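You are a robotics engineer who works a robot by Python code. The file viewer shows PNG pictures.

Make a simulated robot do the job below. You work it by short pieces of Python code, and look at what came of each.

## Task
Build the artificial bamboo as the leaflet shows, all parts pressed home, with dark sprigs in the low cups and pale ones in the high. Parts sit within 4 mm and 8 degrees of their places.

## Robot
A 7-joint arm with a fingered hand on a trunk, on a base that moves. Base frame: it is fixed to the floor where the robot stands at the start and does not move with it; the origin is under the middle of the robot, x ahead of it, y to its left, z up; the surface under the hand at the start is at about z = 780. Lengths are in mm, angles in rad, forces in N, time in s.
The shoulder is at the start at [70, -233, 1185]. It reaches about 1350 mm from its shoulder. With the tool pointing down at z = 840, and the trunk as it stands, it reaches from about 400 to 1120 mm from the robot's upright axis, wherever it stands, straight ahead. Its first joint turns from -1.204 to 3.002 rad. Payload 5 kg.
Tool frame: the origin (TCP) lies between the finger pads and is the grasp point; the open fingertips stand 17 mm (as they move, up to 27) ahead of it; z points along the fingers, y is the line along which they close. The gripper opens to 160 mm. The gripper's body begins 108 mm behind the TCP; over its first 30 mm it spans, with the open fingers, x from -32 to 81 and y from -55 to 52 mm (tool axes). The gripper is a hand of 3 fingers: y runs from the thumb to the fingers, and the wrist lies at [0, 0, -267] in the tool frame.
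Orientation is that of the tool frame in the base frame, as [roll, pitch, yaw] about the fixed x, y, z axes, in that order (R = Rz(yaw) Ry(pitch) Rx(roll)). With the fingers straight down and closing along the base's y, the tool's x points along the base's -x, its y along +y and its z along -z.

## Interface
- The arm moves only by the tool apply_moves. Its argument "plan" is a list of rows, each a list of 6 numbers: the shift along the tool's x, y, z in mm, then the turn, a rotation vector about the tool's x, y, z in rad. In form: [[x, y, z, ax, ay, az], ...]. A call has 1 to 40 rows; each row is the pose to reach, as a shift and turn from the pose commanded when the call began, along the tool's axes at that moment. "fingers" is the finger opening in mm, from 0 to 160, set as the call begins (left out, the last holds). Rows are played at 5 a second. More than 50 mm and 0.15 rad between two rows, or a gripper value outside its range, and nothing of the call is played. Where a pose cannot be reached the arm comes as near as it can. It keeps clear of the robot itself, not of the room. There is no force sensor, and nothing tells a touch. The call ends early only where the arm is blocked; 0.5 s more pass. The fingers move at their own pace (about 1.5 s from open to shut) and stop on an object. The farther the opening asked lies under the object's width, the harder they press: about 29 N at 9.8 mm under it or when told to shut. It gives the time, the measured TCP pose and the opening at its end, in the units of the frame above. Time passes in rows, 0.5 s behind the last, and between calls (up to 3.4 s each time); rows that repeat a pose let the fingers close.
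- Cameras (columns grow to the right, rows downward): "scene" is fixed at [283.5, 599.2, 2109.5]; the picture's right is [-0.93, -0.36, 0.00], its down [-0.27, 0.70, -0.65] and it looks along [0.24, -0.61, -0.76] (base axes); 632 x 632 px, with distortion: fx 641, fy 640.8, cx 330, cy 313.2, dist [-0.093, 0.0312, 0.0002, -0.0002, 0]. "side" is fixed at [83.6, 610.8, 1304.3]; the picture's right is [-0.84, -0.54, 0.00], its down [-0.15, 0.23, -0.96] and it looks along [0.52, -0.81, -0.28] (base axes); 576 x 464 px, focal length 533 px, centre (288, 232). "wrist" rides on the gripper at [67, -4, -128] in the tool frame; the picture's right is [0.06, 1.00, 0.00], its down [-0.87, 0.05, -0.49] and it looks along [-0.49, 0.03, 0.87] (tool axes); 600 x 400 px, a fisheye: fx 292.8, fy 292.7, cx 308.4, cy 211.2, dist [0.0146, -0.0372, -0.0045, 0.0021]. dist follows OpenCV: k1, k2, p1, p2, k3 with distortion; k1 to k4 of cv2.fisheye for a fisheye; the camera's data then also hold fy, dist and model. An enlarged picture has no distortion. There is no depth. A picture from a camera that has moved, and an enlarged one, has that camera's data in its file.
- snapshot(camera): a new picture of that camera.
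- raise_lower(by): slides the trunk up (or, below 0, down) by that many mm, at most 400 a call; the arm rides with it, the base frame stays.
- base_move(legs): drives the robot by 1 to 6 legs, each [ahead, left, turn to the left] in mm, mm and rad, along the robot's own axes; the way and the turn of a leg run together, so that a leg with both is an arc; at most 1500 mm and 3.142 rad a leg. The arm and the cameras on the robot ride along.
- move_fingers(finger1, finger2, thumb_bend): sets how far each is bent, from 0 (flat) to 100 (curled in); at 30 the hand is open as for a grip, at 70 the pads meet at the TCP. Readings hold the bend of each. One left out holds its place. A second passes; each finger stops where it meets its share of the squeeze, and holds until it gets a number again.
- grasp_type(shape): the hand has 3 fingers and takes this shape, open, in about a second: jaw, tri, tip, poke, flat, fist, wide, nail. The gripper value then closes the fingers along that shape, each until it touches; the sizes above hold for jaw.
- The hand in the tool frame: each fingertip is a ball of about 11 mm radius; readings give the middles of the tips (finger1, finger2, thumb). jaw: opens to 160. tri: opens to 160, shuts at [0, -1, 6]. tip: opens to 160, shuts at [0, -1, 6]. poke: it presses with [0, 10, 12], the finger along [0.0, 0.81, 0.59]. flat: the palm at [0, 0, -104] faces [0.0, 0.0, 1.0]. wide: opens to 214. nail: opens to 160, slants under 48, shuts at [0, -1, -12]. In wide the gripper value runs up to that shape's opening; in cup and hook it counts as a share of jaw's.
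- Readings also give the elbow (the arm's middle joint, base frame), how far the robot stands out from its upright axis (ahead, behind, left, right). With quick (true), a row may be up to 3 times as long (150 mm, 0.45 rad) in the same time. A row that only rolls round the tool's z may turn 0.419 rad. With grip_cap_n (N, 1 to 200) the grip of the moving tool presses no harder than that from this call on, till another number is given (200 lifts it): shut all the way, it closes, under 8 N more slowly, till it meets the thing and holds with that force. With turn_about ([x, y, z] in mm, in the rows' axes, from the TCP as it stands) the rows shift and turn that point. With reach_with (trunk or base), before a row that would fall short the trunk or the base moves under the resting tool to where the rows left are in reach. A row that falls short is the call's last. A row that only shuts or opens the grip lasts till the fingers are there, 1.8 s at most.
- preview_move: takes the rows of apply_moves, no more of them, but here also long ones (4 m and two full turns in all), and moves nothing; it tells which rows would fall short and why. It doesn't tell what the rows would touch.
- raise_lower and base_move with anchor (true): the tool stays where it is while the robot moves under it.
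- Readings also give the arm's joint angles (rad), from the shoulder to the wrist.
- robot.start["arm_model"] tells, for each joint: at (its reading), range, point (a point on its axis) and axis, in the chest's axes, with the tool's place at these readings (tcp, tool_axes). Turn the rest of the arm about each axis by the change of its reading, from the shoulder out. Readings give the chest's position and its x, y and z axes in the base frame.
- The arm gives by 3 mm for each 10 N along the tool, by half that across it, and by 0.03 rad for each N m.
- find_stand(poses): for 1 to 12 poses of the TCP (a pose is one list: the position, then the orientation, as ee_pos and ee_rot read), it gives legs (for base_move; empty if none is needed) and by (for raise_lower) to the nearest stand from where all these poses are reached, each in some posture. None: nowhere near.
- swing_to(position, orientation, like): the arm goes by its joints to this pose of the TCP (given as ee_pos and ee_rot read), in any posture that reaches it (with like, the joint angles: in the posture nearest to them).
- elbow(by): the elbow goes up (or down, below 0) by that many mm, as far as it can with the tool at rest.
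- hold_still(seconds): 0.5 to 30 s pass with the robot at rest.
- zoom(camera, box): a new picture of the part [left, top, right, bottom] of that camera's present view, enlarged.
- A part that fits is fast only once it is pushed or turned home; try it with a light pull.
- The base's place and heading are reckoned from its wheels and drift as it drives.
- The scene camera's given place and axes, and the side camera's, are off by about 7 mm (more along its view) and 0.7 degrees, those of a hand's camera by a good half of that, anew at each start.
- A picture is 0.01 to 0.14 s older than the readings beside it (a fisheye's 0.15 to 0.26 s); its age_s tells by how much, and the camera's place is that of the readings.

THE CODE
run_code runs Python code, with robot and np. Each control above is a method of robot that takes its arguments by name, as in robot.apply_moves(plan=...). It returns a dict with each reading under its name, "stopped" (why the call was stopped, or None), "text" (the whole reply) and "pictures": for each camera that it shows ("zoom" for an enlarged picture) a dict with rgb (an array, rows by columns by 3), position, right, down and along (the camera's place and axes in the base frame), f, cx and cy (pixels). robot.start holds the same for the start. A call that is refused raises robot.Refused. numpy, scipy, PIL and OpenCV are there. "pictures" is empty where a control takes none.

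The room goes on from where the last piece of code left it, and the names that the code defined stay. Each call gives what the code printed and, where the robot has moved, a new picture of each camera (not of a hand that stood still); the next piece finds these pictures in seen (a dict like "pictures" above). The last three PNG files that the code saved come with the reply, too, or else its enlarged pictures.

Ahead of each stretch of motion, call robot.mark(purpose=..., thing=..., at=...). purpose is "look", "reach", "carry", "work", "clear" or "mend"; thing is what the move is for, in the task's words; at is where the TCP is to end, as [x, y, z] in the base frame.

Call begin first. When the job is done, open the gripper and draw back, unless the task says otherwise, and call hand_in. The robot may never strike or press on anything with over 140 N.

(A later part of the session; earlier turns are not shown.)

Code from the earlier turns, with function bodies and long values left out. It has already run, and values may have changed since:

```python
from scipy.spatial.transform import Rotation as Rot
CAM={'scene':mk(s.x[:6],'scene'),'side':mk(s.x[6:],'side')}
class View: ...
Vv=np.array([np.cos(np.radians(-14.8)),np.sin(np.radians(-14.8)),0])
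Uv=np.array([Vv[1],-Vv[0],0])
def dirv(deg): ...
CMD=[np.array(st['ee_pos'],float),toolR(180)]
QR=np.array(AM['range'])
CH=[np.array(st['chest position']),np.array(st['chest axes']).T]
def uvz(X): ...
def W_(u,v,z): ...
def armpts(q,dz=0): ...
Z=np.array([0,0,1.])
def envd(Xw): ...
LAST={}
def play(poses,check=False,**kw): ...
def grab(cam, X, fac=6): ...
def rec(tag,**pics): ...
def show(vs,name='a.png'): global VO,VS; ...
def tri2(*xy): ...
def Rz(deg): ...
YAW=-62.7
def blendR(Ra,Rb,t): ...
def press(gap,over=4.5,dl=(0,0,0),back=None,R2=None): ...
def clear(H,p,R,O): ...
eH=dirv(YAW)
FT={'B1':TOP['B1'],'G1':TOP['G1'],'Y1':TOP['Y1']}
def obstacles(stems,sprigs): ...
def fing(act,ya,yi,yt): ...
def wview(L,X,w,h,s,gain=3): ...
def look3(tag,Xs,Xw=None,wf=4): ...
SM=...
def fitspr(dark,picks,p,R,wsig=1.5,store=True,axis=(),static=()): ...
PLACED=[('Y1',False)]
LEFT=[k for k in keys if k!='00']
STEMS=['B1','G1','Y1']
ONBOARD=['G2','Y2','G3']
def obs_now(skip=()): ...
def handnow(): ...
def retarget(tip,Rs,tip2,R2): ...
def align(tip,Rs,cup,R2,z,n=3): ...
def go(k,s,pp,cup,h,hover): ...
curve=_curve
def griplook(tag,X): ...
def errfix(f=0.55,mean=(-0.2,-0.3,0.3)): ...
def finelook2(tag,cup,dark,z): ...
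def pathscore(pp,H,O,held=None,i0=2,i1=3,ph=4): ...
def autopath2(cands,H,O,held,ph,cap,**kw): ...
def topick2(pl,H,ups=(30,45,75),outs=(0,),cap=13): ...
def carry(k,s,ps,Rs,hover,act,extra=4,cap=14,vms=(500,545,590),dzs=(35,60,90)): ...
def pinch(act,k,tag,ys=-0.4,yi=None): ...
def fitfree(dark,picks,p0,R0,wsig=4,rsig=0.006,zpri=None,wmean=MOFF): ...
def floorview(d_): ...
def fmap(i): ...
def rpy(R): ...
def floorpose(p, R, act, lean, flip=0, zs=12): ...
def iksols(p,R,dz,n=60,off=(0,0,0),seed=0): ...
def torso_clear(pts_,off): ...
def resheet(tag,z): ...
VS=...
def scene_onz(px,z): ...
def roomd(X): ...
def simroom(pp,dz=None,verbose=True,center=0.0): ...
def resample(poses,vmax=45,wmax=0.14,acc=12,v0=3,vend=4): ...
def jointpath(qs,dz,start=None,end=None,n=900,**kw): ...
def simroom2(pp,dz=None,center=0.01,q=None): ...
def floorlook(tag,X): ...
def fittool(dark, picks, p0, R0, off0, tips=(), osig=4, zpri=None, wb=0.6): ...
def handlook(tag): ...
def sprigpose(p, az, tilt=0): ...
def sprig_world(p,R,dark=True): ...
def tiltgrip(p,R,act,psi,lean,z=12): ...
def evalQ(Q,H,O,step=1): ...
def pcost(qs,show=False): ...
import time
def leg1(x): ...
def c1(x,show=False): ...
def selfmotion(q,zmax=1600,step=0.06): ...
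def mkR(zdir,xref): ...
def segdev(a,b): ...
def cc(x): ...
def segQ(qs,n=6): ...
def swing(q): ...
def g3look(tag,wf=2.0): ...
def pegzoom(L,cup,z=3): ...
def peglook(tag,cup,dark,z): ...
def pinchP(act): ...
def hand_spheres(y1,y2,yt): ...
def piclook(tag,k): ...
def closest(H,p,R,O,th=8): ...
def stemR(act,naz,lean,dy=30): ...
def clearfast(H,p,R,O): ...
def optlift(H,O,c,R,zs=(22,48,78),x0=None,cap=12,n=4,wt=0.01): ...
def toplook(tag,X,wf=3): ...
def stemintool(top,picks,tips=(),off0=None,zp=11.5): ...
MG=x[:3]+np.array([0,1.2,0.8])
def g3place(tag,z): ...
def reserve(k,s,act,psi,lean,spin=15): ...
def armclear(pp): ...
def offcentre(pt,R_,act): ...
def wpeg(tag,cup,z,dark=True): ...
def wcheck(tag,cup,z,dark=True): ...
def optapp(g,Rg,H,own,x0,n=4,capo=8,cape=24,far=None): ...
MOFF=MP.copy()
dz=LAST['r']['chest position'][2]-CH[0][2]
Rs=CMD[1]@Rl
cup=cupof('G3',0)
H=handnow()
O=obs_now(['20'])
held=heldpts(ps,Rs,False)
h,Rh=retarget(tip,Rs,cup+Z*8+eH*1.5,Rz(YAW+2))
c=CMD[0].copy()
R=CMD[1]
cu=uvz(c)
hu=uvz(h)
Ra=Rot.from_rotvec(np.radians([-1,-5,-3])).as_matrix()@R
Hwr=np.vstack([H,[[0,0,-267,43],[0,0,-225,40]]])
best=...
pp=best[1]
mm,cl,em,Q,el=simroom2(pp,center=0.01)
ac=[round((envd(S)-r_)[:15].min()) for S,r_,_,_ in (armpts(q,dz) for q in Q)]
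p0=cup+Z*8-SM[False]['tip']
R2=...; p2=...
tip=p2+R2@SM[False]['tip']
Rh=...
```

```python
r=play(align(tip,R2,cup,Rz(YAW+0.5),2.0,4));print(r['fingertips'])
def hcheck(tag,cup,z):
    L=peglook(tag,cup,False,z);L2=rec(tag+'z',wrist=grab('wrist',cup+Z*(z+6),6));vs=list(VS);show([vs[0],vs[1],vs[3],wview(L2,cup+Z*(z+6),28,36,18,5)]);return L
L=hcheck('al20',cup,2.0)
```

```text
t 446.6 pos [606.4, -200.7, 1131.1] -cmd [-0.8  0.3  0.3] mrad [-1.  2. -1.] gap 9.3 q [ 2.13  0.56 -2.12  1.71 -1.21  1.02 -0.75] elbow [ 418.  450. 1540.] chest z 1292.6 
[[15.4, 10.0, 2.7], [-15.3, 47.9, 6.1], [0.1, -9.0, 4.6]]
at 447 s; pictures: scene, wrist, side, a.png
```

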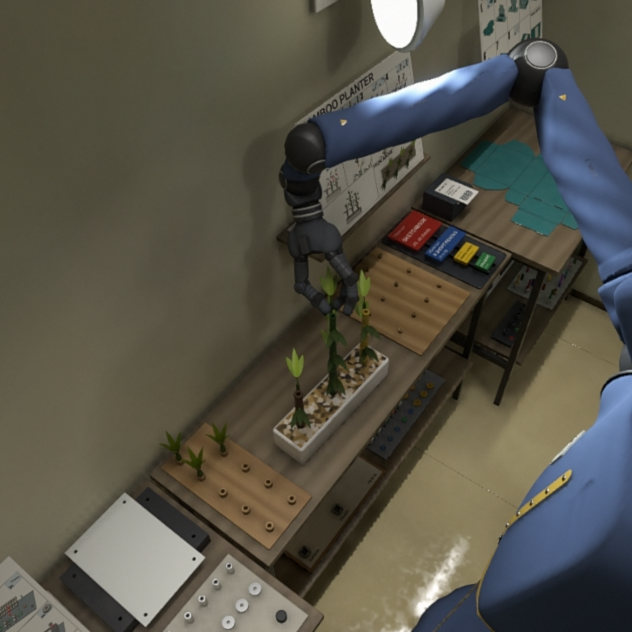

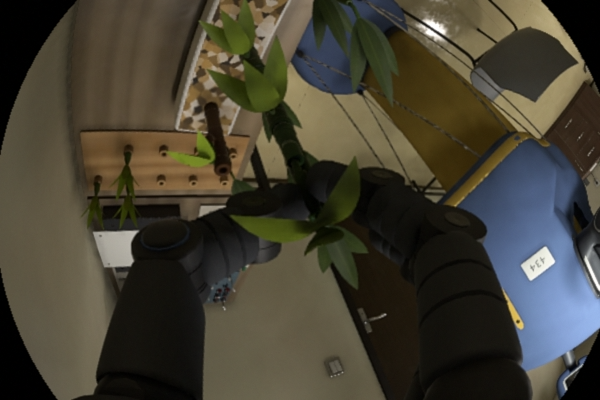

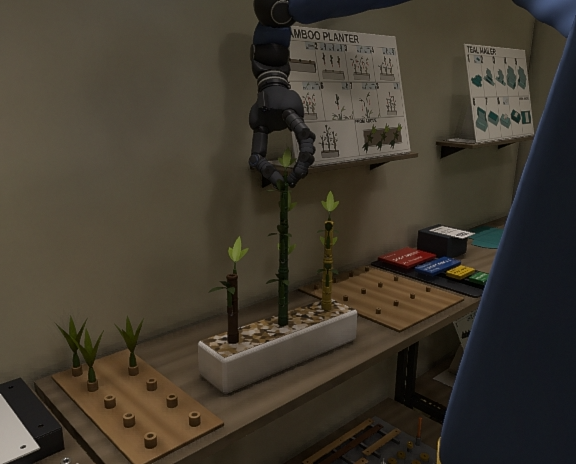

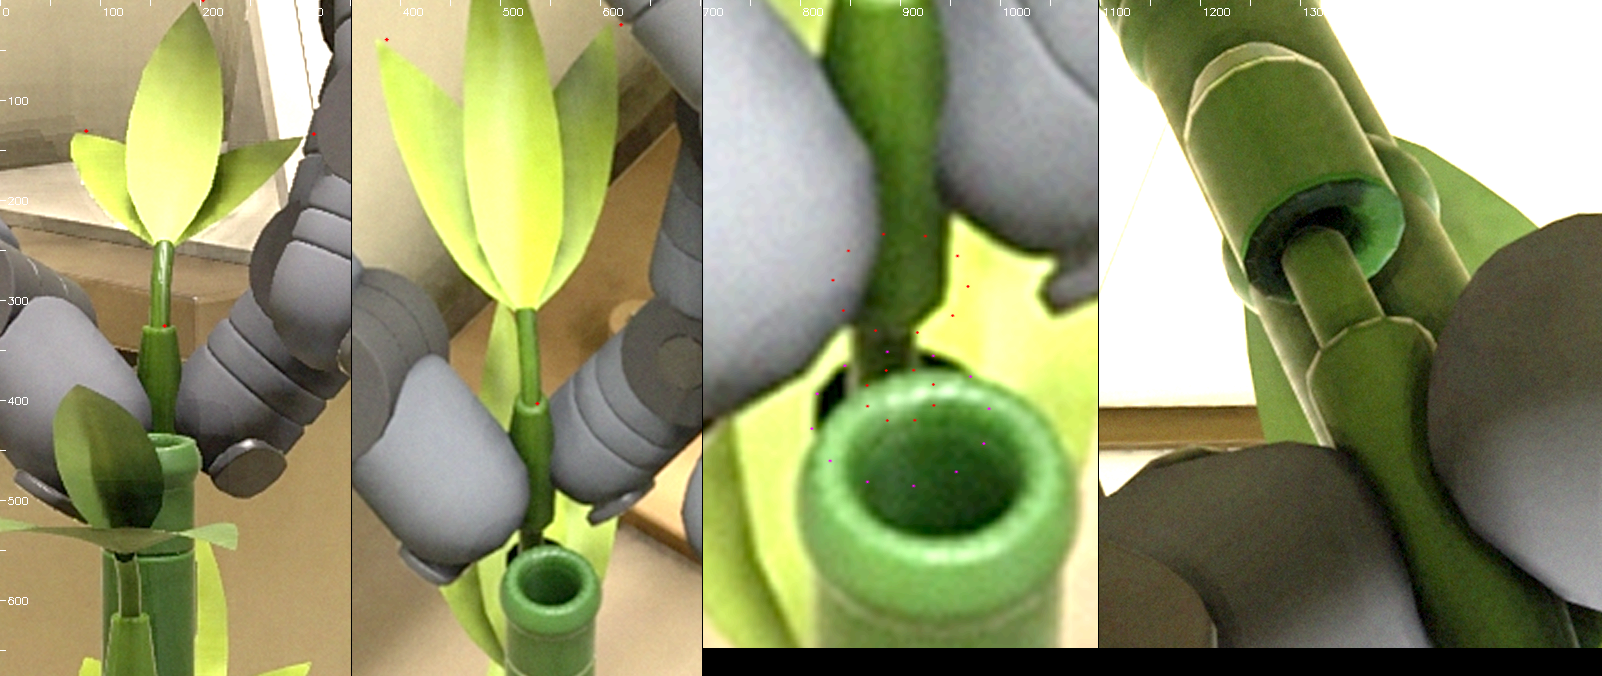

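```python
c=CMD[0].copy();dl=np.array([-0.95,0,0]);R=CMD[1]
r=play([(c+dl-Z*z,R) for z in (0.3,1.8,3.4,5.0,6.5)]);print(r['fingertips'])
L=hcheck('in20',cup,-4.8)
```

```text
t 448.0 pos [607.0, -199.5, 1125.3] -cmd [0.7 1.5 1. ] mrad [-1.  2. -1.] gap 9.3 q [ 2.12  0.56 -2.12  1.71 -1.2   1.01 -0.75] elbow [ 415.  458. 1535.] chest z 1292.6 
[[15.4, 10.0, 2.7], [-15.3, 47.9, 6.1], [0.1, -9.0, 4.6]]
at 448 s; pictures: scene, wrist, side, a.png
```

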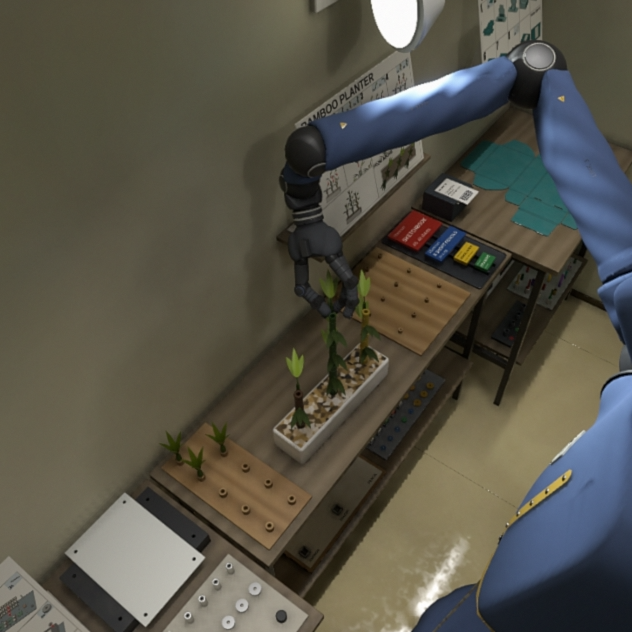

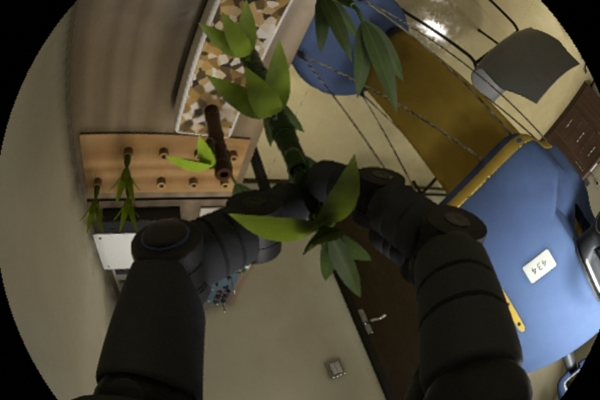

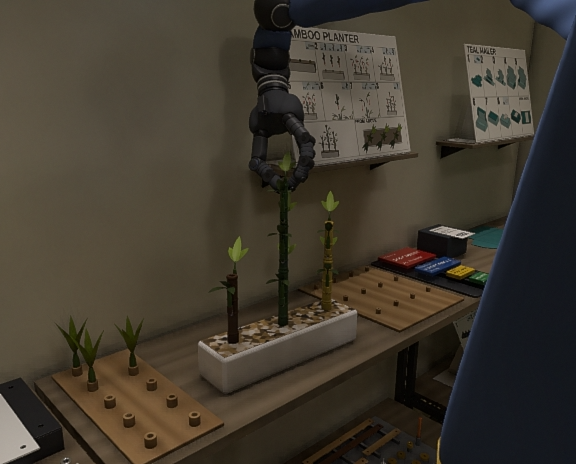

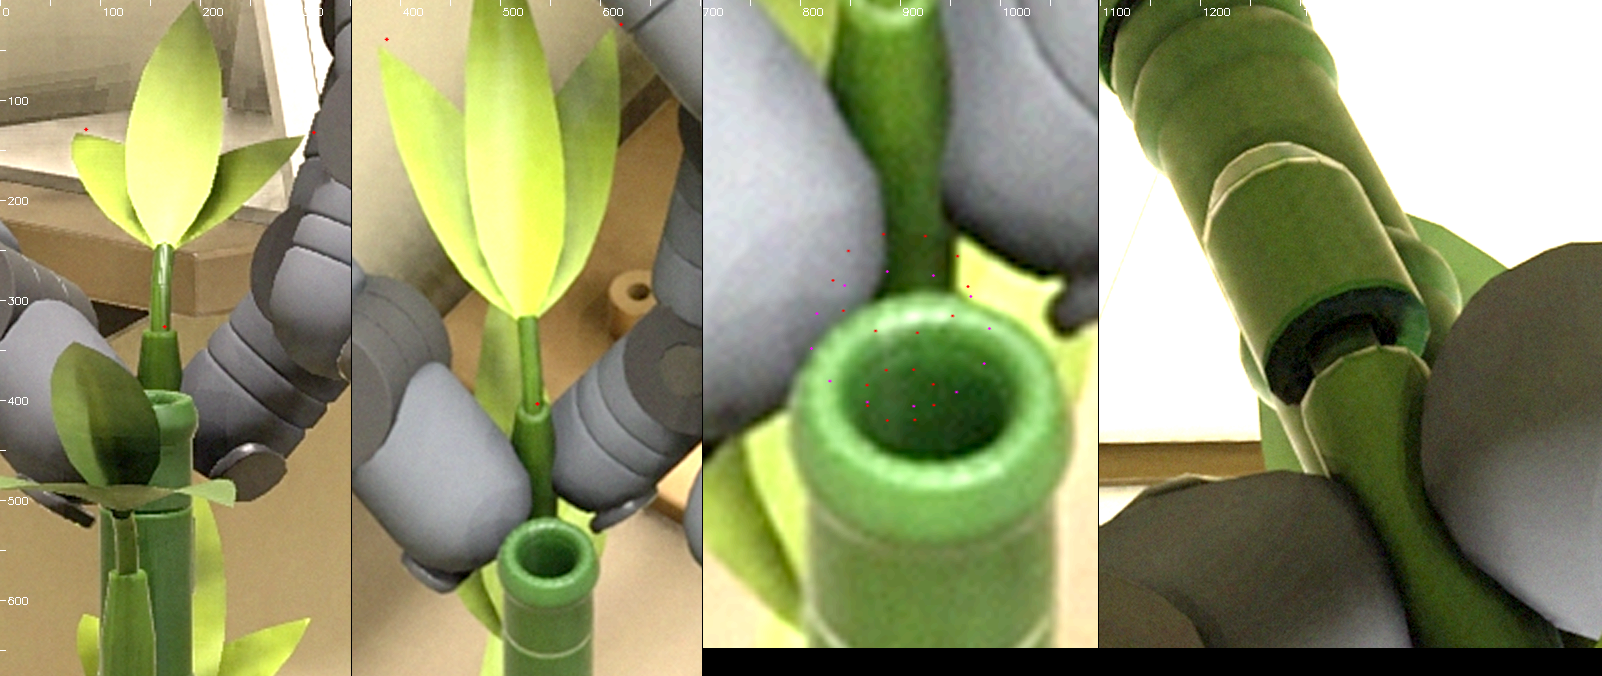

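```python
robot.mark(purpose='work',thing='pale sprig',at=[float(x) for x in CMD[0]-Z*3])
r=press(3.0,over=4.2,dl=np.array([-0.4,-0.35,0]),back=1.0);print(r['fingertips'])
L=hcheck('pr20',cup,-9.48)
```

```text
t 449.7 pos [605.0, -201.2, 1122.6] -cmd [-0.9  0.2  0.3] mrad [-1.  2. -1.] gap 9.3 q [ 2.12  0.56 -2.12  1.71 -1.2   1.   -0.75] elbow [ 421.  453. 1530.] chest z 1292.4 
[[15.2, 10.8, 2.1], [-15.3, 47.9, 6.1], [-0.4, -8.2, 3.8]]
at 450 s; pictures: scene, wrist, side, a.png
```

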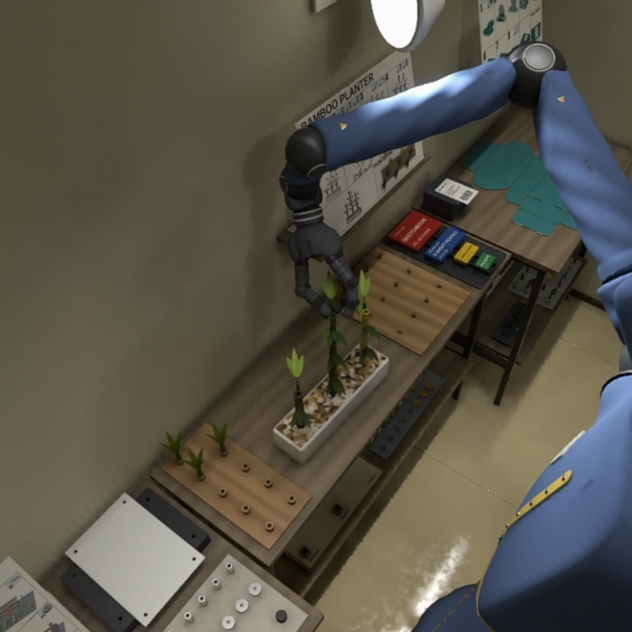

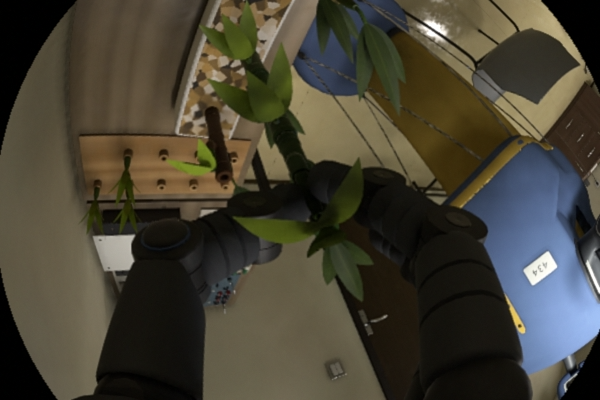

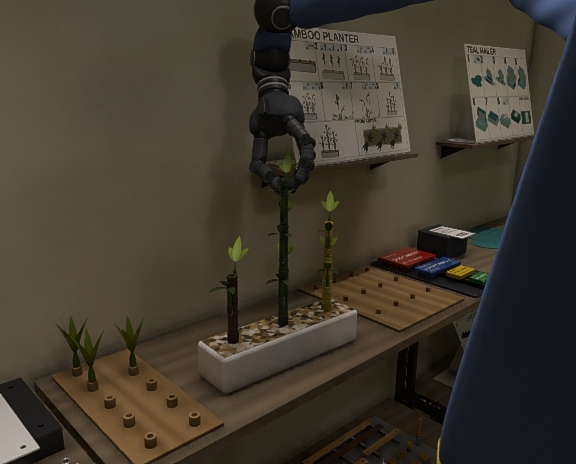

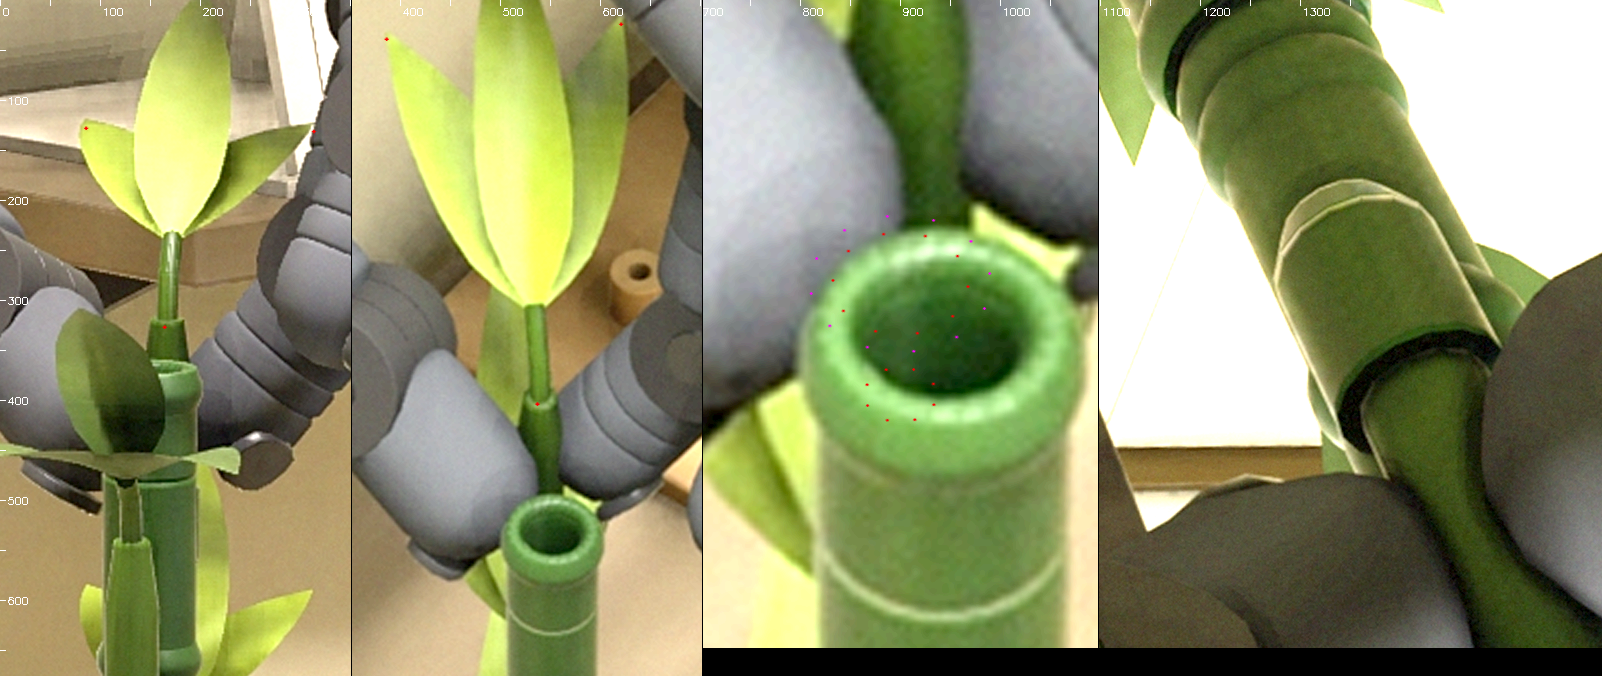

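```python
X=np.array([815,62,850.]);Lc=rec('crowns',side=grab('side',X,4),scene=grab('scene',X,5))
show([View(Lc['side'],CAM['side'],X,150,150,5.6,gain=3),View(Lc['scene'],CAM['scene'],X,160,150,5.6,gain=3)])
```

```text
at 450 s; pictures: a.png
```

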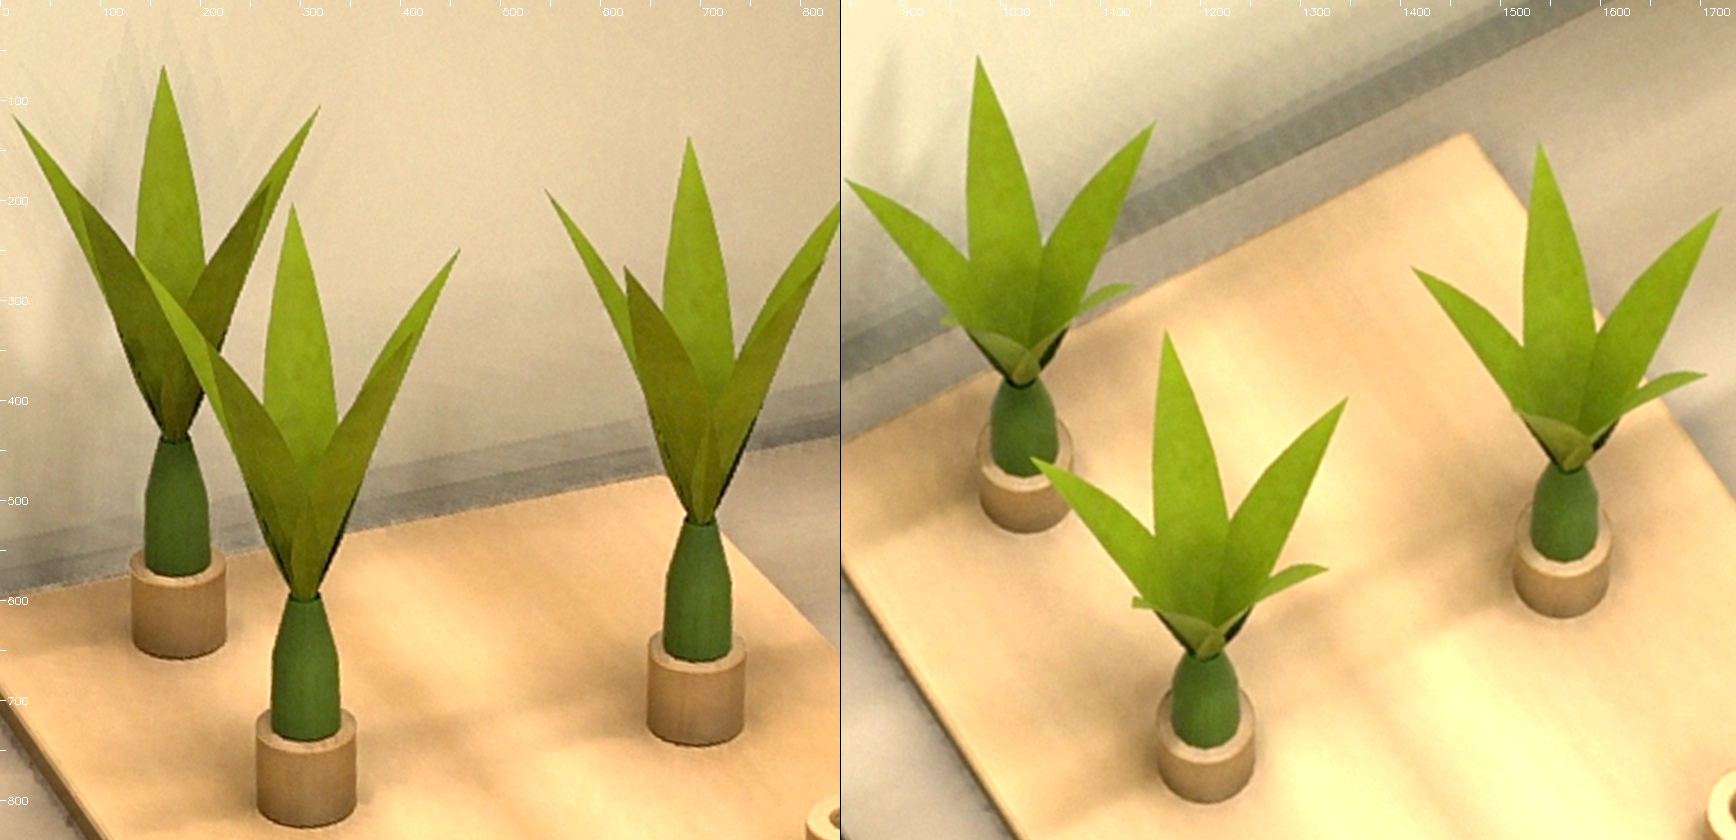

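```python
CR={}
pk_={1:dict(sh=((178,562),(1025,453)),top=((176,438),(1021,382)),a=((13,115),(845,178)),b=((164,65),(978,56)),c=((320,105),(1156,121)),d=((77,188),(941,321)),e=((269,184),(1134,285))),
2:dict(sh=((306,725),(1206,722)),top=((305,597),(1207,655)),a=((135,257),(1031,457)),b=((293,202),(1166,329)),c=((460,248),(1347,397)),d=((208,342),(1133,604)),e=((412,332),(1328,569))),
3:dict(sh=((697,648),(1563,538)),top=((701,520),(1570,466)),a=((545,188),(1412,267)),b=((689,136),(1540,143)),d=((625,265),(1513,410)),e=((826,257),(1708,375)))}
import io,contextlib
for k_,d_ in pk_.items():
    with contextlib.redirect_stdout(io.StringIO()) as f_o: CR[k_]={n_:tri2(*xy) for n_,xy in d_.items()}
    print(k_,[l.split('res mm')[1] for l in f_o.getvalue().strip().split('\n')])
    s0=CR[k_]['sh'];print('  sh',s0,uvz(s0).round(1),'top',(CR[k_]['top']-s0).round(1))
    for n_ in 'abcde':
        if n_ in CR[k_]: v_=CR[k_][n_]-s0;print('   ',n_,round(np.hypot(*v_[:2]),1),round(np.degrees(np.arctan2(v_[1],v_[0])),1),round(v_[2],1))
```

```text
1 [' [0.16, 0.14]', ' [0.29, 0.27]', ' [0.06, 0.05]', ' [0.11, 0.1]', ' [0.08, 0.07]', ' [0.22, 0.2]', ' [0.11, 0.1]']
  sh [862.02  83.35 807.92] [-300.8  812.1  807.9] top [-0.4  0.3 26. ]
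    a 29.7 36.5 86.7
    b 30.4 -32.6 87.3
    c 29.7 -102.2 87.1
    d 27.5 109.8 86.4
    e 27.5 -173.9 86.1
2 [' [0.09, 0.08]', ' [0.04, 0.03]', ' [0.03, 0.02]', ' [0.05, 0.05]', ' [0.03, 0.03]', ' [0.04, 0.04]', ' [0.12, 0.12]']
  sh [798.36  99.36 807.65] [-300.   746.5  807.7] top [-0.8  0.4 26.1]
    a 29.6 37.9 87.2
    b 30.0 -32.6 87.6
    c 29.6 -102.3 87.0
    d 27.1 109.9 85.9
    e 28.4 -175.2 87.1
3 [' [0.13, 0.12]', ' [0.05, 0.05]', ' [0.03, 0.03]', ' [0.04, 0.04]', ' [0.11, 0.1]', ' [0.08, 0.08]']
  sh [779.75  25.9  807.35] [-224.2  747.3  807.4] top [-0.5  0.  26.3]
    a 29.1 38.2 87.7
    b 29.7 -32.8 88.0
    d 27.8 110.5 87.2
    e 29.0 -175.0 88.0
at 450 s; pictures: none, as the robot has not moved
```

```python
CY=-104.4;CYT=-107.7
SC={'sh':np.zeros(3),'top':np.array([0,0,26.1]),'tip':np.array([0,0,-12.5])}
for n_,a_ in zip('cbade',(0,72,144,216,288)): SC[n_]=np.r_[dirv(a_)[:2]*28.9,87.0]
SM['crown']=SC
def crown_local():
    B=np.array([[0,0,z,r_] for z,r_ in ((3,5.9),(8,5.9),(13,5.7),(18,4.8),(23,3.7))]);lv=[]
    for a_ in range(0,360,72):
        e=dirv(a_);t=np.cross(Z,e)
        for s_ in np.linspace(0.08,1,8):
            c_=e*(2+26.9*s_**1.1)+Z*(26+61*s_);wd=6.3*np.sin(np.pi*s_**0.8)
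            for k_ in(-1,0,1): lv.append(np.r_[c_+t*wd*k_,0.4])
    return B,np.array(lv)
CB,CL=crown_local()
def crown_pts(p,R): A=np.vstack([CB,CL]);return np.c_[p+A[:,:3]@R.T,A[:,3]]
CP={k_:np.r_[CR[k_]['sh'][:2],807.6] for k_ in CR}
def crownR(act,naz,lean): return stemR(act,naz,lean,25)
Oall=np.vstack([obstacles(STEMS,PLACED+[('G3',0)])])
YO=46;ZP=12
def wristH(H): return np.vstack([H,[[0,0,-267,43],[0,0,-355,46]]])
Hop=hand_spheres(YO,YO,YO+1)
def pickscore(k,left,act,naz,lean):
    R=crownR(act,naz,lean);g=CP[k]+Z*ZP-R@pinchP(act);own=crown_pts(CP[k],Rz(CY))
    nb=np.vstack([crown_pts(CP[j],Rz(CY)) for j in left if j!=k]+[Oall[np.linalg.norm(Oall[:,:3]-g,axis=1)<330]]+[[[0,0,0,1]]])
    zs=(0,20,40,55,70,85)
    a=min(clearfast(Hop,g+Z*z,R,nb) for z in zs);b=min(clearfast(Hop,g+Z*z,R,own) for z in zs)
    e=(envd(g+wristH(Hop)[:,:3]@R.T)-wristH(Hop)[:,3]).min();tb=(g[2]+Hop[:,:3]@R[2]-Hop[:,3]).min()-789
    return a,b,e,tb
def placescore(s,act,naz,lean,crowned=(),spin=9):
    R=Rz(CYT-CY-spin*act)@crownR(act,naz,lean);g=FT[s]+Z*ZP-R@pinchP(act)
    O=np.vstack([Oall]+[crown_pts(FT[j],Rz(CYT)) for j in crowned]);O=O[np.linalg.norm(O[:,:3]-g-Z*60,axis=1)<260]
    notown=~((np.linalg.norm(O[:,:2]-FT[s][:2],axis=1)<3))
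    O=O[notown];Hc=hand_spheres(12.5,YO,12.5) if act>0 else hand_spheres(YO,12.5,12.5)
    a=min(clearfast(Hc,g+Z*z,R,O) for z in (-2,15,35));b=min(clearfast(Hop,g+Z*z,R,O) for z in (0,20,40,60,85));e=(envd(g+wristH(Hop)[:,:3]@R.T)-wristH(Hop)[:,3]).min()
    return a,b,e
grid=[(act,naz,lean) for act in(-1,1) for naz in range(-10,190,10) for lean in(-10,0,10,20)]
t0=time.time()
PS={};LS={}
for k in (1,2,3):
    for left in ({1,2,3},{1,2},{1,3},{2,3},{k}):
        if k in left: PS[k,frozenset(left)]=np.array([pickscore(k,left,*a) for a in grid])
for s,cr in (('B1',()),('B1',('G3',)),('Y2',()),('Y2',('G3',)),('G3',())): LS[s,cr]=np.array([placescore(s,*a,crowned=cr) for a in grid])
print(time.time()-t0)
def bestgrip(k,left,s,cr):
    A=PS[k,frozenset(left)];B=LS[s,cr];m=np.minimum.reduce([A[:,0],A[:,1]+6,A[:,2]-8,A[:,3]+4,B[:,0],B[:,1],B[:,2]-8])
    i=np.argsort(-m)[:3];return [(round(m[j],1),grid[j],A[j].round().tolist(),B[j].round().tolist()) for j in i]
import itertools
res_=[]
for order in itertools.permutations((1,2,3)):
    for st in itertools.permutations(('B1','Y2','G3')):
        out=[bestgrip(k,set(order[i:]),s,('G3',) if ('G3' in st[:i] and s!='G3') else ())[0] for i,(k,s) in enumerate(zip(order,st))]
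        res_.append((min(o[0] for o in out),order,st,out))
res_.sort(key=lambda a:-a[0])
for r_ in res_[:8]:
    print(r_[:3])
    for o in r_[3]: print('    ',o)
```

```text
9.699477910995483
(np.float64(7.7), (3, 1, 2), ('Y2', 'G3', 'B1'))
     (np.float64(7.7), (-1, 160, 20), [28.0, 9.0, 44.0, 6.0], [8.0, 13.0, 47.0])
     (np.float64(8.9), (-1, 20, 10), [12.0, 10.0, 17.0, 13.0], [10.0, 11.0, 154.0])
     (np.float64(8.8), (1, 40, 20), [126.0, 10.0, 55.0, 13.0], [9.0, 9.0, 173.0])
(np.float64(6.0), (1, 2, 3), ('G3', 'B1', 'Y2'))
     (np.float64(6.0), (-1, 30, 0), [6.0, 11.0, 22.0, 19.0], [6.0, 7.0, 143.0])
     (np.float64(8.8), (1, 40, 20), [24.0, 10.0, 55.0, 13.0], [9.0, 9.0, 173.0])
     (np.float64(9.3), (1, 40, 0), [84.0, 12.0, 38.0, 19.0], [9.0, 10.0, 39.0])
(np.float64(6.0), (1, 2, 3), ('G3', 'Y2', 'B1'))
     (np.float64(6.0), (-1, 30, 0), [6.0, 11.0, 22.0, 19.0], [6.0, 7.0, 143.0])
     (np.float64(9.3), (1, 40, 0), [25.0, 12.0, 39.0, 19.0], [9.0, 10.0, 39.0])
     (np.float64(8.8), (1, 40, 20), [79.0, 10.0, 54.0, 13.0], [9.0, 9.0, 173.0])
(np.float64(6.0), (1, 3, 2), ('G3', 'B1', 'Y2'))
     (np.float64(6.0), (-1, 30, 0), [6.0, 11.0, 22.0, 19.0], [6.0, 7.0, 143.0])
     (np.float64(8.8), (1, 40, 20), [10.0, 10.0, 54.0, 13.0], [9.0, 9.0, 173.0])
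     (np.float64(9.3), (1, 40, 0), [126.0, 12.0, 39.0, 19.0], [9.0, 10.0, 39.0])
(np.float64(6.0), (1, 3, 2), ('G3', 'Y2', 'B1'))
     (np.float64(6.0), (-1, 30, 0), [6.0, 11.0, 22.0, 19.0], [6.0, 7.0, 143.0])
     (np.float64(9.3), (1, 40, 0), [31.0, 12.0, 38.0, 19.0], [9.0, 10.0, 39.0])
     (np.float64(8.8), (1, 40, 20), [126.0, 10.0, 55.0, 13.0], [9.0, 9.0, 173.0])
(np.float64(5.3), (3, 1, 2), ('B1', 'G3', 'Y2'))
     (np.float64(5.3), (1, 40, 20), [5.0, 10.0, 54.0, 13.0], [9.0, 9.0, 173.0])
     (np.float64(8.9), (-1, 20, 10), [12.0, 10.0, 17.0, 13.0], [10.0, 11.0, 154.0])
     (np.float64(9.3), (1, 40, 0), [126.0, 12.0, 39.0, 19.0], [9.0, 10.0, 39.0])
(np.float64(3.7), (3, 2, 1), ('B1', 'Y2', 'G3'))
     (np.float64(5.3), (1, 40, 20), [5.0, 10.0, 54.0, 13.0], [9.0, 9.0, 173.0])
     (np.float64(3.7), (-1, 50, -10), [28.0, 9.0, 40.0, 16.0], [4.0, 5.0, 87.0])
     (np.float64(10.2), (-1, 20, 20), [184.0, 9.0, 18.0, 6.0], [10.0, 10.0, 154.0])
(np.float64(2.3), (3, 2, 1), ('Y2', 'B1', 'G3'))
     (np.float64(7.7), (-1, 160, 20), [28.0, 9.0, 44.0, 6.0], [8.0, 13.0, 47.0])
     (np.float64(2.3), (1, 100, -10), [14.0, 9.0, 10.0, 13.0], [3.0, 12.0, 128.0])
     (np.float64(10.2), (-1, 20, 20), [184.0, 9.0, 18.0, 6.0], [10.0, 10.0, 154.0])
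at 450 s; pictures: none, as the robot has not moved
```

```python
import inspect
robot.mark(purpose='clear',thing='pale sprig in the high cup of the top stem',at=[float(x) for x in CMD[0]])
fing(1,18,None,18)
L=hcheck('rel20',cup,-9.48)
```

```text
tips [[14.7, 18.6, 6.3], [-15.3, 47.9, 6.1], [0.5, -19.7, 5.1]] [66.0, 52.0, 66.0] 25.9 None
at 451 s; pictures: scene, wrist, side, a.png
```

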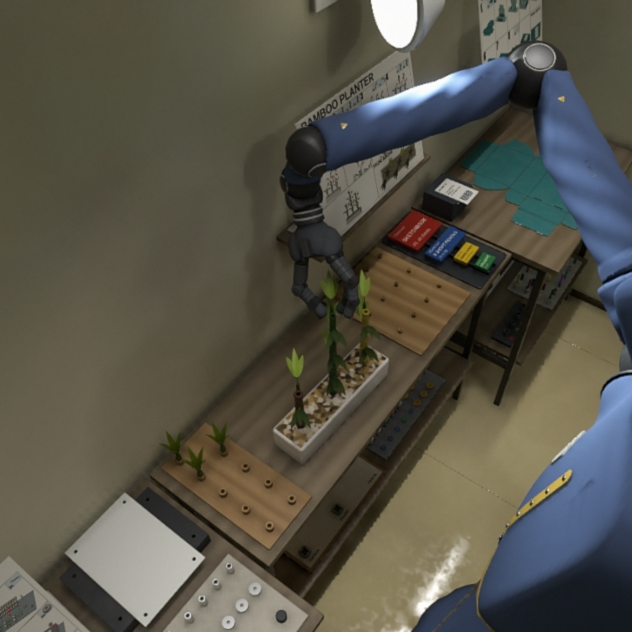

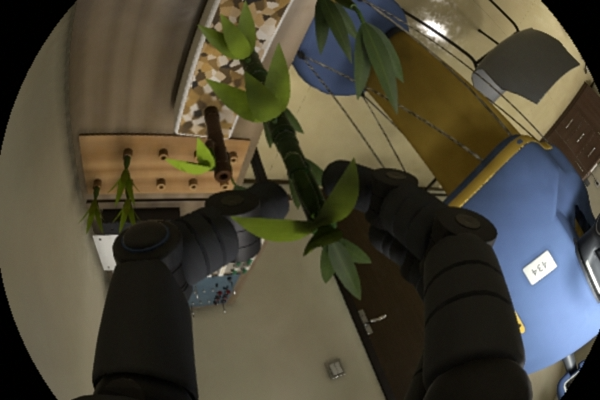

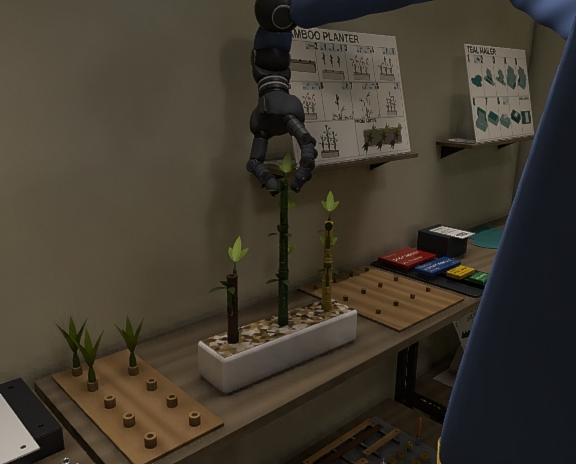

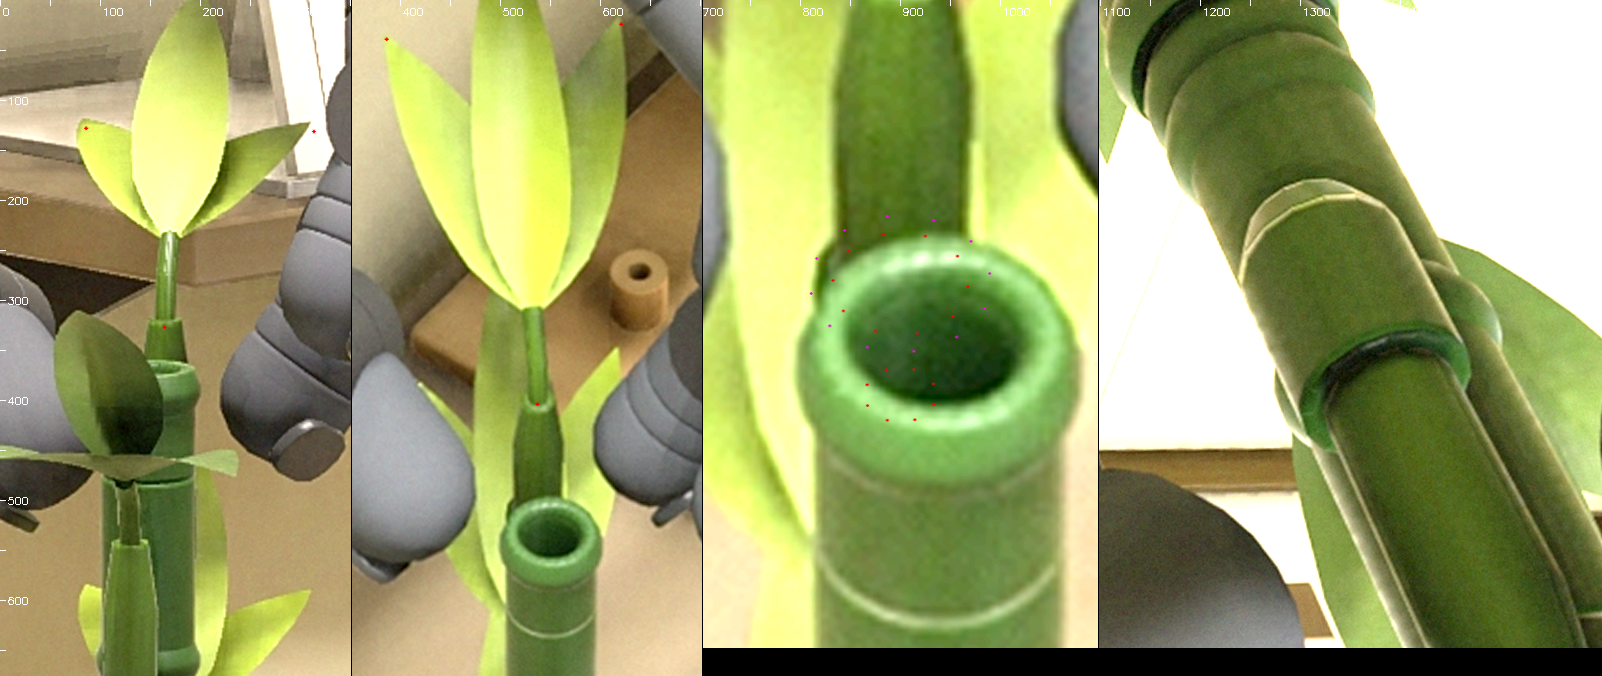

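```python
if ('G3',0) not in PLACED: PLACED.append(('G3',0))
print(PLACED,LEFT,ONBOARD)
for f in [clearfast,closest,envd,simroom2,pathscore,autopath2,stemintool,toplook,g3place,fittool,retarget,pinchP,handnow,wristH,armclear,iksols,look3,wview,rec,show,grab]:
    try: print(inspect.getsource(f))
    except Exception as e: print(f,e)
print(ZP,YO,MOFF,MG,CB,CL.shape,SC)
```

```text
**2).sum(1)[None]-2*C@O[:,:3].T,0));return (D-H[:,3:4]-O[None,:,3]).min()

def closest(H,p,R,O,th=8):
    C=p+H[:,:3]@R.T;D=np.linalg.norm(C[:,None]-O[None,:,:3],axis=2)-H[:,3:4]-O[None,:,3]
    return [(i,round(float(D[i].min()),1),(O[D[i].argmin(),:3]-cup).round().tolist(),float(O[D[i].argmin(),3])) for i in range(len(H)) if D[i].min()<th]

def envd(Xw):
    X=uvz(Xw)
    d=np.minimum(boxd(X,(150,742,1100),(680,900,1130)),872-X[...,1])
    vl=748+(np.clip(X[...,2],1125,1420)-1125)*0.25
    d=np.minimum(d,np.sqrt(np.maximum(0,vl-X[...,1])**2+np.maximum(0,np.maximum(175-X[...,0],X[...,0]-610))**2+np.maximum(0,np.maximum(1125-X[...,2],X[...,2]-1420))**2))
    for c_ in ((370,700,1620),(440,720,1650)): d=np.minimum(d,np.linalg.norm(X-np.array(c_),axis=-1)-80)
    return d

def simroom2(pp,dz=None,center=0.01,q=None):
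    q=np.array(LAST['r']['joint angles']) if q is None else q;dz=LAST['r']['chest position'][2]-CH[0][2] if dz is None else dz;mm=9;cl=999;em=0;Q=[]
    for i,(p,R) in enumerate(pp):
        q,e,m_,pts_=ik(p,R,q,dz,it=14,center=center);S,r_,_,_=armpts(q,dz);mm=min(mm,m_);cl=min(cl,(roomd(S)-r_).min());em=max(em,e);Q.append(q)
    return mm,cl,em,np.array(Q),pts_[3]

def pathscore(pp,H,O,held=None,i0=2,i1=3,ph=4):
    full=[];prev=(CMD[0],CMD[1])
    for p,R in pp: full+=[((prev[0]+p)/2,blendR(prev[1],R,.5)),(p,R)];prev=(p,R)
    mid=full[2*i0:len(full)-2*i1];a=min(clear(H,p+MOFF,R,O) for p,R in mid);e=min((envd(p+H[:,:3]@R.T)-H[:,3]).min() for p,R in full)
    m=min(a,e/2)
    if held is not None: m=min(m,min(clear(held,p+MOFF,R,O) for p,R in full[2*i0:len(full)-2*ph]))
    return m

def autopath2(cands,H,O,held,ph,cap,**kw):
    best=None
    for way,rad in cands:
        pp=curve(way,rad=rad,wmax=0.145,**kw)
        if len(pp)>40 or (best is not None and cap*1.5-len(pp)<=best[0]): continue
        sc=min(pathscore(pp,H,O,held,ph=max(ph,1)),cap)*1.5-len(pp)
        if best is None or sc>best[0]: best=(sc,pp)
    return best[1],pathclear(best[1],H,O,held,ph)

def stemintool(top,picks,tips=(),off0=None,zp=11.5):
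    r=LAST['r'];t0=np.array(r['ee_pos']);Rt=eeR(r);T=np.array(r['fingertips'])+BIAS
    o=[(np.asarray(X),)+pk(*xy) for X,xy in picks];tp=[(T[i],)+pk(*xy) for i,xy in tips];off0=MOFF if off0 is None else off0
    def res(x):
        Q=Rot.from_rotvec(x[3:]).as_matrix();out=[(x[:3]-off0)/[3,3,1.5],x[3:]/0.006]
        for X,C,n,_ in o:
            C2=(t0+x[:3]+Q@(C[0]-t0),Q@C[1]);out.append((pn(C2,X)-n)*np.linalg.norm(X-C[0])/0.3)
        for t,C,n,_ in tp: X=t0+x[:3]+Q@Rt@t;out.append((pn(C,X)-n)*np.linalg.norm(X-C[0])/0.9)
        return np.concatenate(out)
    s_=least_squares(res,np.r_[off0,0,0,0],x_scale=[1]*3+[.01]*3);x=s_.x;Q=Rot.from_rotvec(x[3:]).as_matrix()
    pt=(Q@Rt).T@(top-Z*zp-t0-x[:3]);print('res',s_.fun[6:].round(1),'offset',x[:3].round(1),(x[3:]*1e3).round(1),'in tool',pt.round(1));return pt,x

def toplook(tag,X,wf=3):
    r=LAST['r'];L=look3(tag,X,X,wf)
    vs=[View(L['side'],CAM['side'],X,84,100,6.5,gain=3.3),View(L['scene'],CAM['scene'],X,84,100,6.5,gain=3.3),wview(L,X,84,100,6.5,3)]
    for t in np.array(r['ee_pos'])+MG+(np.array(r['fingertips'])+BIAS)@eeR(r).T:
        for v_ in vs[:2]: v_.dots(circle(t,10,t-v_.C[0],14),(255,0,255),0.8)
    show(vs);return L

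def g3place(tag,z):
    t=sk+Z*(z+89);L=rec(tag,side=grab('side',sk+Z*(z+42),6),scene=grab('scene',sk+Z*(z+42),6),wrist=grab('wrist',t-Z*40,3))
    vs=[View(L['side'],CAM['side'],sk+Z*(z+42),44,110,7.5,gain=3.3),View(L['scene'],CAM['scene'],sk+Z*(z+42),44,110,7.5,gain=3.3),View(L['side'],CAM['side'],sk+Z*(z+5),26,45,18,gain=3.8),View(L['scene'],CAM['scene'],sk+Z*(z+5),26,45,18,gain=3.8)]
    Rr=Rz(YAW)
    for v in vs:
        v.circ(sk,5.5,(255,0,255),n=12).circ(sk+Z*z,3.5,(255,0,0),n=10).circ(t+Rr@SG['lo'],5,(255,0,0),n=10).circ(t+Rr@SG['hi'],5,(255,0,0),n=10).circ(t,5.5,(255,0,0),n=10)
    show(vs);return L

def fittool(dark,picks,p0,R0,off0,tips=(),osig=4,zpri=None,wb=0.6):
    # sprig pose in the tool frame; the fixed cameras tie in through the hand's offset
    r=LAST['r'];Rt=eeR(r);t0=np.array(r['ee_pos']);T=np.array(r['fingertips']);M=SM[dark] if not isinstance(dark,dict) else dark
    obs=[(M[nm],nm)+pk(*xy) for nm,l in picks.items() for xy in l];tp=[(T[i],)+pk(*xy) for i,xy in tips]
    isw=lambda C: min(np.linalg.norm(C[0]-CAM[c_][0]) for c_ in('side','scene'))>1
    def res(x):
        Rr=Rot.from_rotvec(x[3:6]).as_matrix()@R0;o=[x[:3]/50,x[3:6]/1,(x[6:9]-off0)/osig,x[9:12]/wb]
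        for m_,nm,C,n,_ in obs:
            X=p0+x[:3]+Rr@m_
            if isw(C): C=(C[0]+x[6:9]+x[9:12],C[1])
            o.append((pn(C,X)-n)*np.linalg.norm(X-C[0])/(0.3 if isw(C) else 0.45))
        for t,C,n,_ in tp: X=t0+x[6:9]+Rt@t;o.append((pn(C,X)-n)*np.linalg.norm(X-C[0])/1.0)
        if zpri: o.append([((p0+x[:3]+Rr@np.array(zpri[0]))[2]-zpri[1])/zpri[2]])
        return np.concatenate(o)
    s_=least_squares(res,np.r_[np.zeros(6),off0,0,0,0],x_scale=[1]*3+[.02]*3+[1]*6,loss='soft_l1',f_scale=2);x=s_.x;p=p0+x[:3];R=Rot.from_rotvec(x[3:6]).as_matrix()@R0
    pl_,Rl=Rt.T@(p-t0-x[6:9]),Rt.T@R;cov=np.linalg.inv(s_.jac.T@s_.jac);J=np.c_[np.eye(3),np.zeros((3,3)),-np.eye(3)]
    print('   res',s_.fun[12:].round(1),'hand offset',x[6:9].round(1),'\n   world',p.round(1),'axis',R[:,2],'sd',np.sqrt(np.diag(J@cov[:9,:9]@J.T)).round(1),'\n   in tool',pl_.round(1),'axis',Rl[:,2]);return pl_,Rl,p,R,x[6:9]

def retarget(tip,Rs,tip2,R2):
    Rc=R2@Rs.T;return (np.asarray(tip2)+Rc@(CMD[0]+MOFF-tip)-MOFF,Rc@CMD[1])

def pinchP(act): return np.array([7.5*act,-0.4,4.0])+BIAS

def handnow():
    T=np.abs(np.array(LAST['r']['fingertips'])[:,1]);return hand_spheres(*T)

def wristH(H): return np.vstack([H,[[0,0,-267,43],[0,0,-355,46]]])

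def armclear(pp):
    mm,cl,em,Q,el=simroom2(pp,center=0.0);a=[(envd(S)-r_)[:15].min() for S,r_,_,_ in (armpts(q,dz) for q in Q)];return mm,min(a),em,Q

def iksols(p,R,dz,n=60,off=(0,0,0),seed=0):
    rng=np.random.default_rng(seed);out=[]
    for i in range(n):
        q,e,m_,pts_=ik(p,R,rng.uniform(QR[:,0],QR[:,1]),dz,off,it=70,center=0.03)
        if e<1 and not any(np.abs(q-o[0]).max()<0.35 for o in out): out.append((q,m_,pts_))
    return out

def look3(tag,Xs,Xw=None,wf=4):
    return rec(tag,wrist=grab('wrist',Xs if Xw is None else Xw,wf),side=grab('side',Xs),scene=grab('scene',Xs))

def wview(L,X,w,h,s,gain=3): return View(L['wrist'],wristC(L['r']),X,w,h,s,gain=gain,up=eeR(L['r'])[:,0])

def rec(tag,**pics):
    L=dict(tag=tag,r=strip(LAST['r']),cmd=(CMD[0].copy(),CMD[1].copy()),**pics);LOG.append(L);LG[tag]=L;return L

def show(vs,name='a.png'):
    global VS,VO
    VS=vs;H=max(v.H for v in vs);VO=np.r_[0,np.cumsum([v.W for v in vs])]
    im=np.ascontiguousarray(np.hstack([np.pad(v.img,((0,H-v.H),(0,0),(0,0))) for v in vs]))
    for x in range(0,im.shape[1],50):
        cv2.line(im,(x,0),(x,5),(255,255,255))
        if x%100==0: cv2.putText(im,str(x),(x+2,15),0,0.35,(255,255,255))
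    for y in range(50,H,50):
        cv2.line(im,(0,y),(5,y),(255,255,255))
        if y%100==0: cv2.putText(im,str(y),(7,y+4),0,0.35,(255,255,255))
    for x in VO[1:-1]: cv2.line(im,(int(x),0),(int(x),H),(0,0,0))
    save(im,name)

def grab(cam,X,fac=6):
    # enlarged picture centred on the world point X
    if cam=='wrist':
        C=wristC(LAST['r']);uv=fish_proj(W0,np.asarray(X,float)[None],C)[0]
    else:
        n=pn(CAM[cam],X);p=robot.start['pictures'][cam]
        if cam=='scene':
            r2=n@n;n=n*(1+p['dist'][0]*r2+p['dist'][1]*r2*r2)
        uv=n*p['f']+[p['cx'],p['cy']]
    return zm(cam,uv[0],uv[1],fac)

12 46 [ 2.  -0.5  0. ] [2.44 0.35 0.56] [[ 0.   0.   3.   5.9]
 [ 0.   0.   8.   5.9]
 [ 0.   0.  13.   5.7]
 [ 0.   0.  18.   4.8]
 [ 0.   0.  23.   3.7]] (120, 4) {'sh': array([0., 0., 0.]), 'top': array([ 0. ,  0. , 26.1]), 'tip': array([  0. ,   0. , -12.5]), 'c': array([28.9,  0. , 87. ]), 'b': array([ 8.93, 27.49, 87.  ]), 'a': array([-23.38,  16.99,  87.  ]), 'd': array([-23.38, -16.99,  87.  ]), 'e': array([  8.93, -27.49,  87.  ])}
at 451 s; pictures: none, as the robot has not moved
```

```python
import time
Oall=obs_now();c,R=CMD[0].copy(),CMD[1].copy()
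On=Oall[np.linalg.norm(Oall[:,:3]-c,axis=1)<220]
for ys in [(18,48,18),(26,48,26),(36,48,36),(46,46,46)]:
    H=hand_spheres(*ys);print(ys,round(clearfast(H,c+MOFF,R,On),1),[round(clearfast(H,c+MOFF+Z*z,R,On),1) for z in (15,30,50,70,90)],[round(clearfast(H,c+MOFF-R[:,2]*z,R,On),1) for z in (15,30,50,70,90)])
print(uvz(c-R[:,2]*267),uvz(c),Uv,Vv)
print(LAST['r']['joint angles'],LAST['r']['chest position'],QR)
dz=LAST['r']['chest position'][2]-CH[0][2];q0=np.array(LAST['r']['joint angles'])
for k,g_ in [(3,(-1,160,20)),(1,(-1,20,10)),(2,(1,40,20)),(1,(-1,30,0)),(3,(1,40,0))]:
    Rg=crownR(*g_);g=CP[k]+Z*ZP-Rg@pinchP(g_[0])
    print(k,g_,'rot from now',np.degrees(Rot.from_matrix(Rg@R.T).as_rotvec()).round(),'tool y az',np.degrees(np.arctan2(Rg[1,1],Rg[0,1])).round(),'z',Rg[:,2].round(2))
print('now y az',np.degrees(np.arctan2(R[1,1],R[0,1])))
print(len(grid),grid[:5],grid[-1],list(PS.keys()),list(LS.keys()))
```

```text
(18, 48, 18) 5.1 [np.float64(6.1), np.float64(11.0), np.float64(18.6), np.float64(32.5), np.float64(47.8)] [np.float64(4.5), np.float64(-2.5), np.float64(-2.9), np.float64(5.1), np.float64(16.9)]
(26, 48, 26) 12.3 [np.float64(13.9), np.float64(16.7), np.float64(19.4), np.float64(32.0), np.float64(46.4)] [np.float64(11.1), np.float64(4.0), np.float64(4.7), np.float64(10.4), np.float64(21.2)]
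(36, 48, 36) 21.6 [np.float64(23.6), np.float64(22.7), np.float64(22.8), np.float64(32.2), np.float64(46.2)] [np.float64(20.2), np.float64(13.5), np.float64(12.8), np.float64(18.8), np.float64(28.4)]
(46, 46, 46) 19.7 [np.float64(29.5), np.float64(29.3), np.float64(27.9), np.float64(34.6), np.float64(47.4)] [np.float64(25.1), np.float64(22.7), np.float64(21.9), np.float64(28.0), np.float64(36.3)]
[ 118.88  763.11 1344.14] [  39.92  637.23 1122.31] [-0.26 -0.97  0.  ] [ 0.97 -0.26  0.  ]
[2.121, 0.56, -2.119, 1.714, -1.206, 1.004, -0.749] [-13.7, 91.9, 1292.6] [[-1.15  2.97]
 [-0.4   2.57]
 [-2.57  2.57]
 [ 0.03  2.51]
 [-1.47  1.47]
 [-2.01  2.01]
 [-3.    3.  ]]
3 (-1, 160, 20) rot from now [ -4. -30.   3.] tool y az -170.0 z [ 0.07  0.34 -0.94]
1 (-1, 20, 10) rot from now [ -37.    4. -130.] tool y az 51.0 z [ 0.1  -0.15 -0.98]
2 (1, 40, 20) rot from now [ -16.   13. -172.] tool y az 11.0 z [ 0.26 -0.23 -0.94]
1 (-1, 30, 0) rot from now [ -36.   12. -118.] tool y az 61.0 z [ 0.04  0.02 -1.  ]
3 (1, 40, 0) rot from now [ -33.   37. -166.] tool y az 9.0 z [ 0.04  0.03 -1.  ]
now y az -172.19926290583996
160 [(-1, -10, -10), (-1, -10, 0), (-1, -10, 10), (-1, -10, 20), (-1, 0, -10)] (1, 180, 20) [(1, frozenset({1, 2, 3})), (1, frozenset({1, 2})), (1, frozenset({1, 3})), (1, frozenset({1})), (2, frozenset({1, 2, 3})), (2, frozenset({1, 2})), (2, frozenset({2, 3})), (2, frozenset({2})), (3, frozenset({1, 2, 3})), (3, frozenset({1, 3})), (3, frozenset({2, 3})), (3, frozenset({3}))] [('B1', ()), ('B1', ('G3',)), ('Y2', ()), ('Y2', ('G3',)), ('G3', ())]
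at 451 s; pictures: none, as the robot has not moved
```

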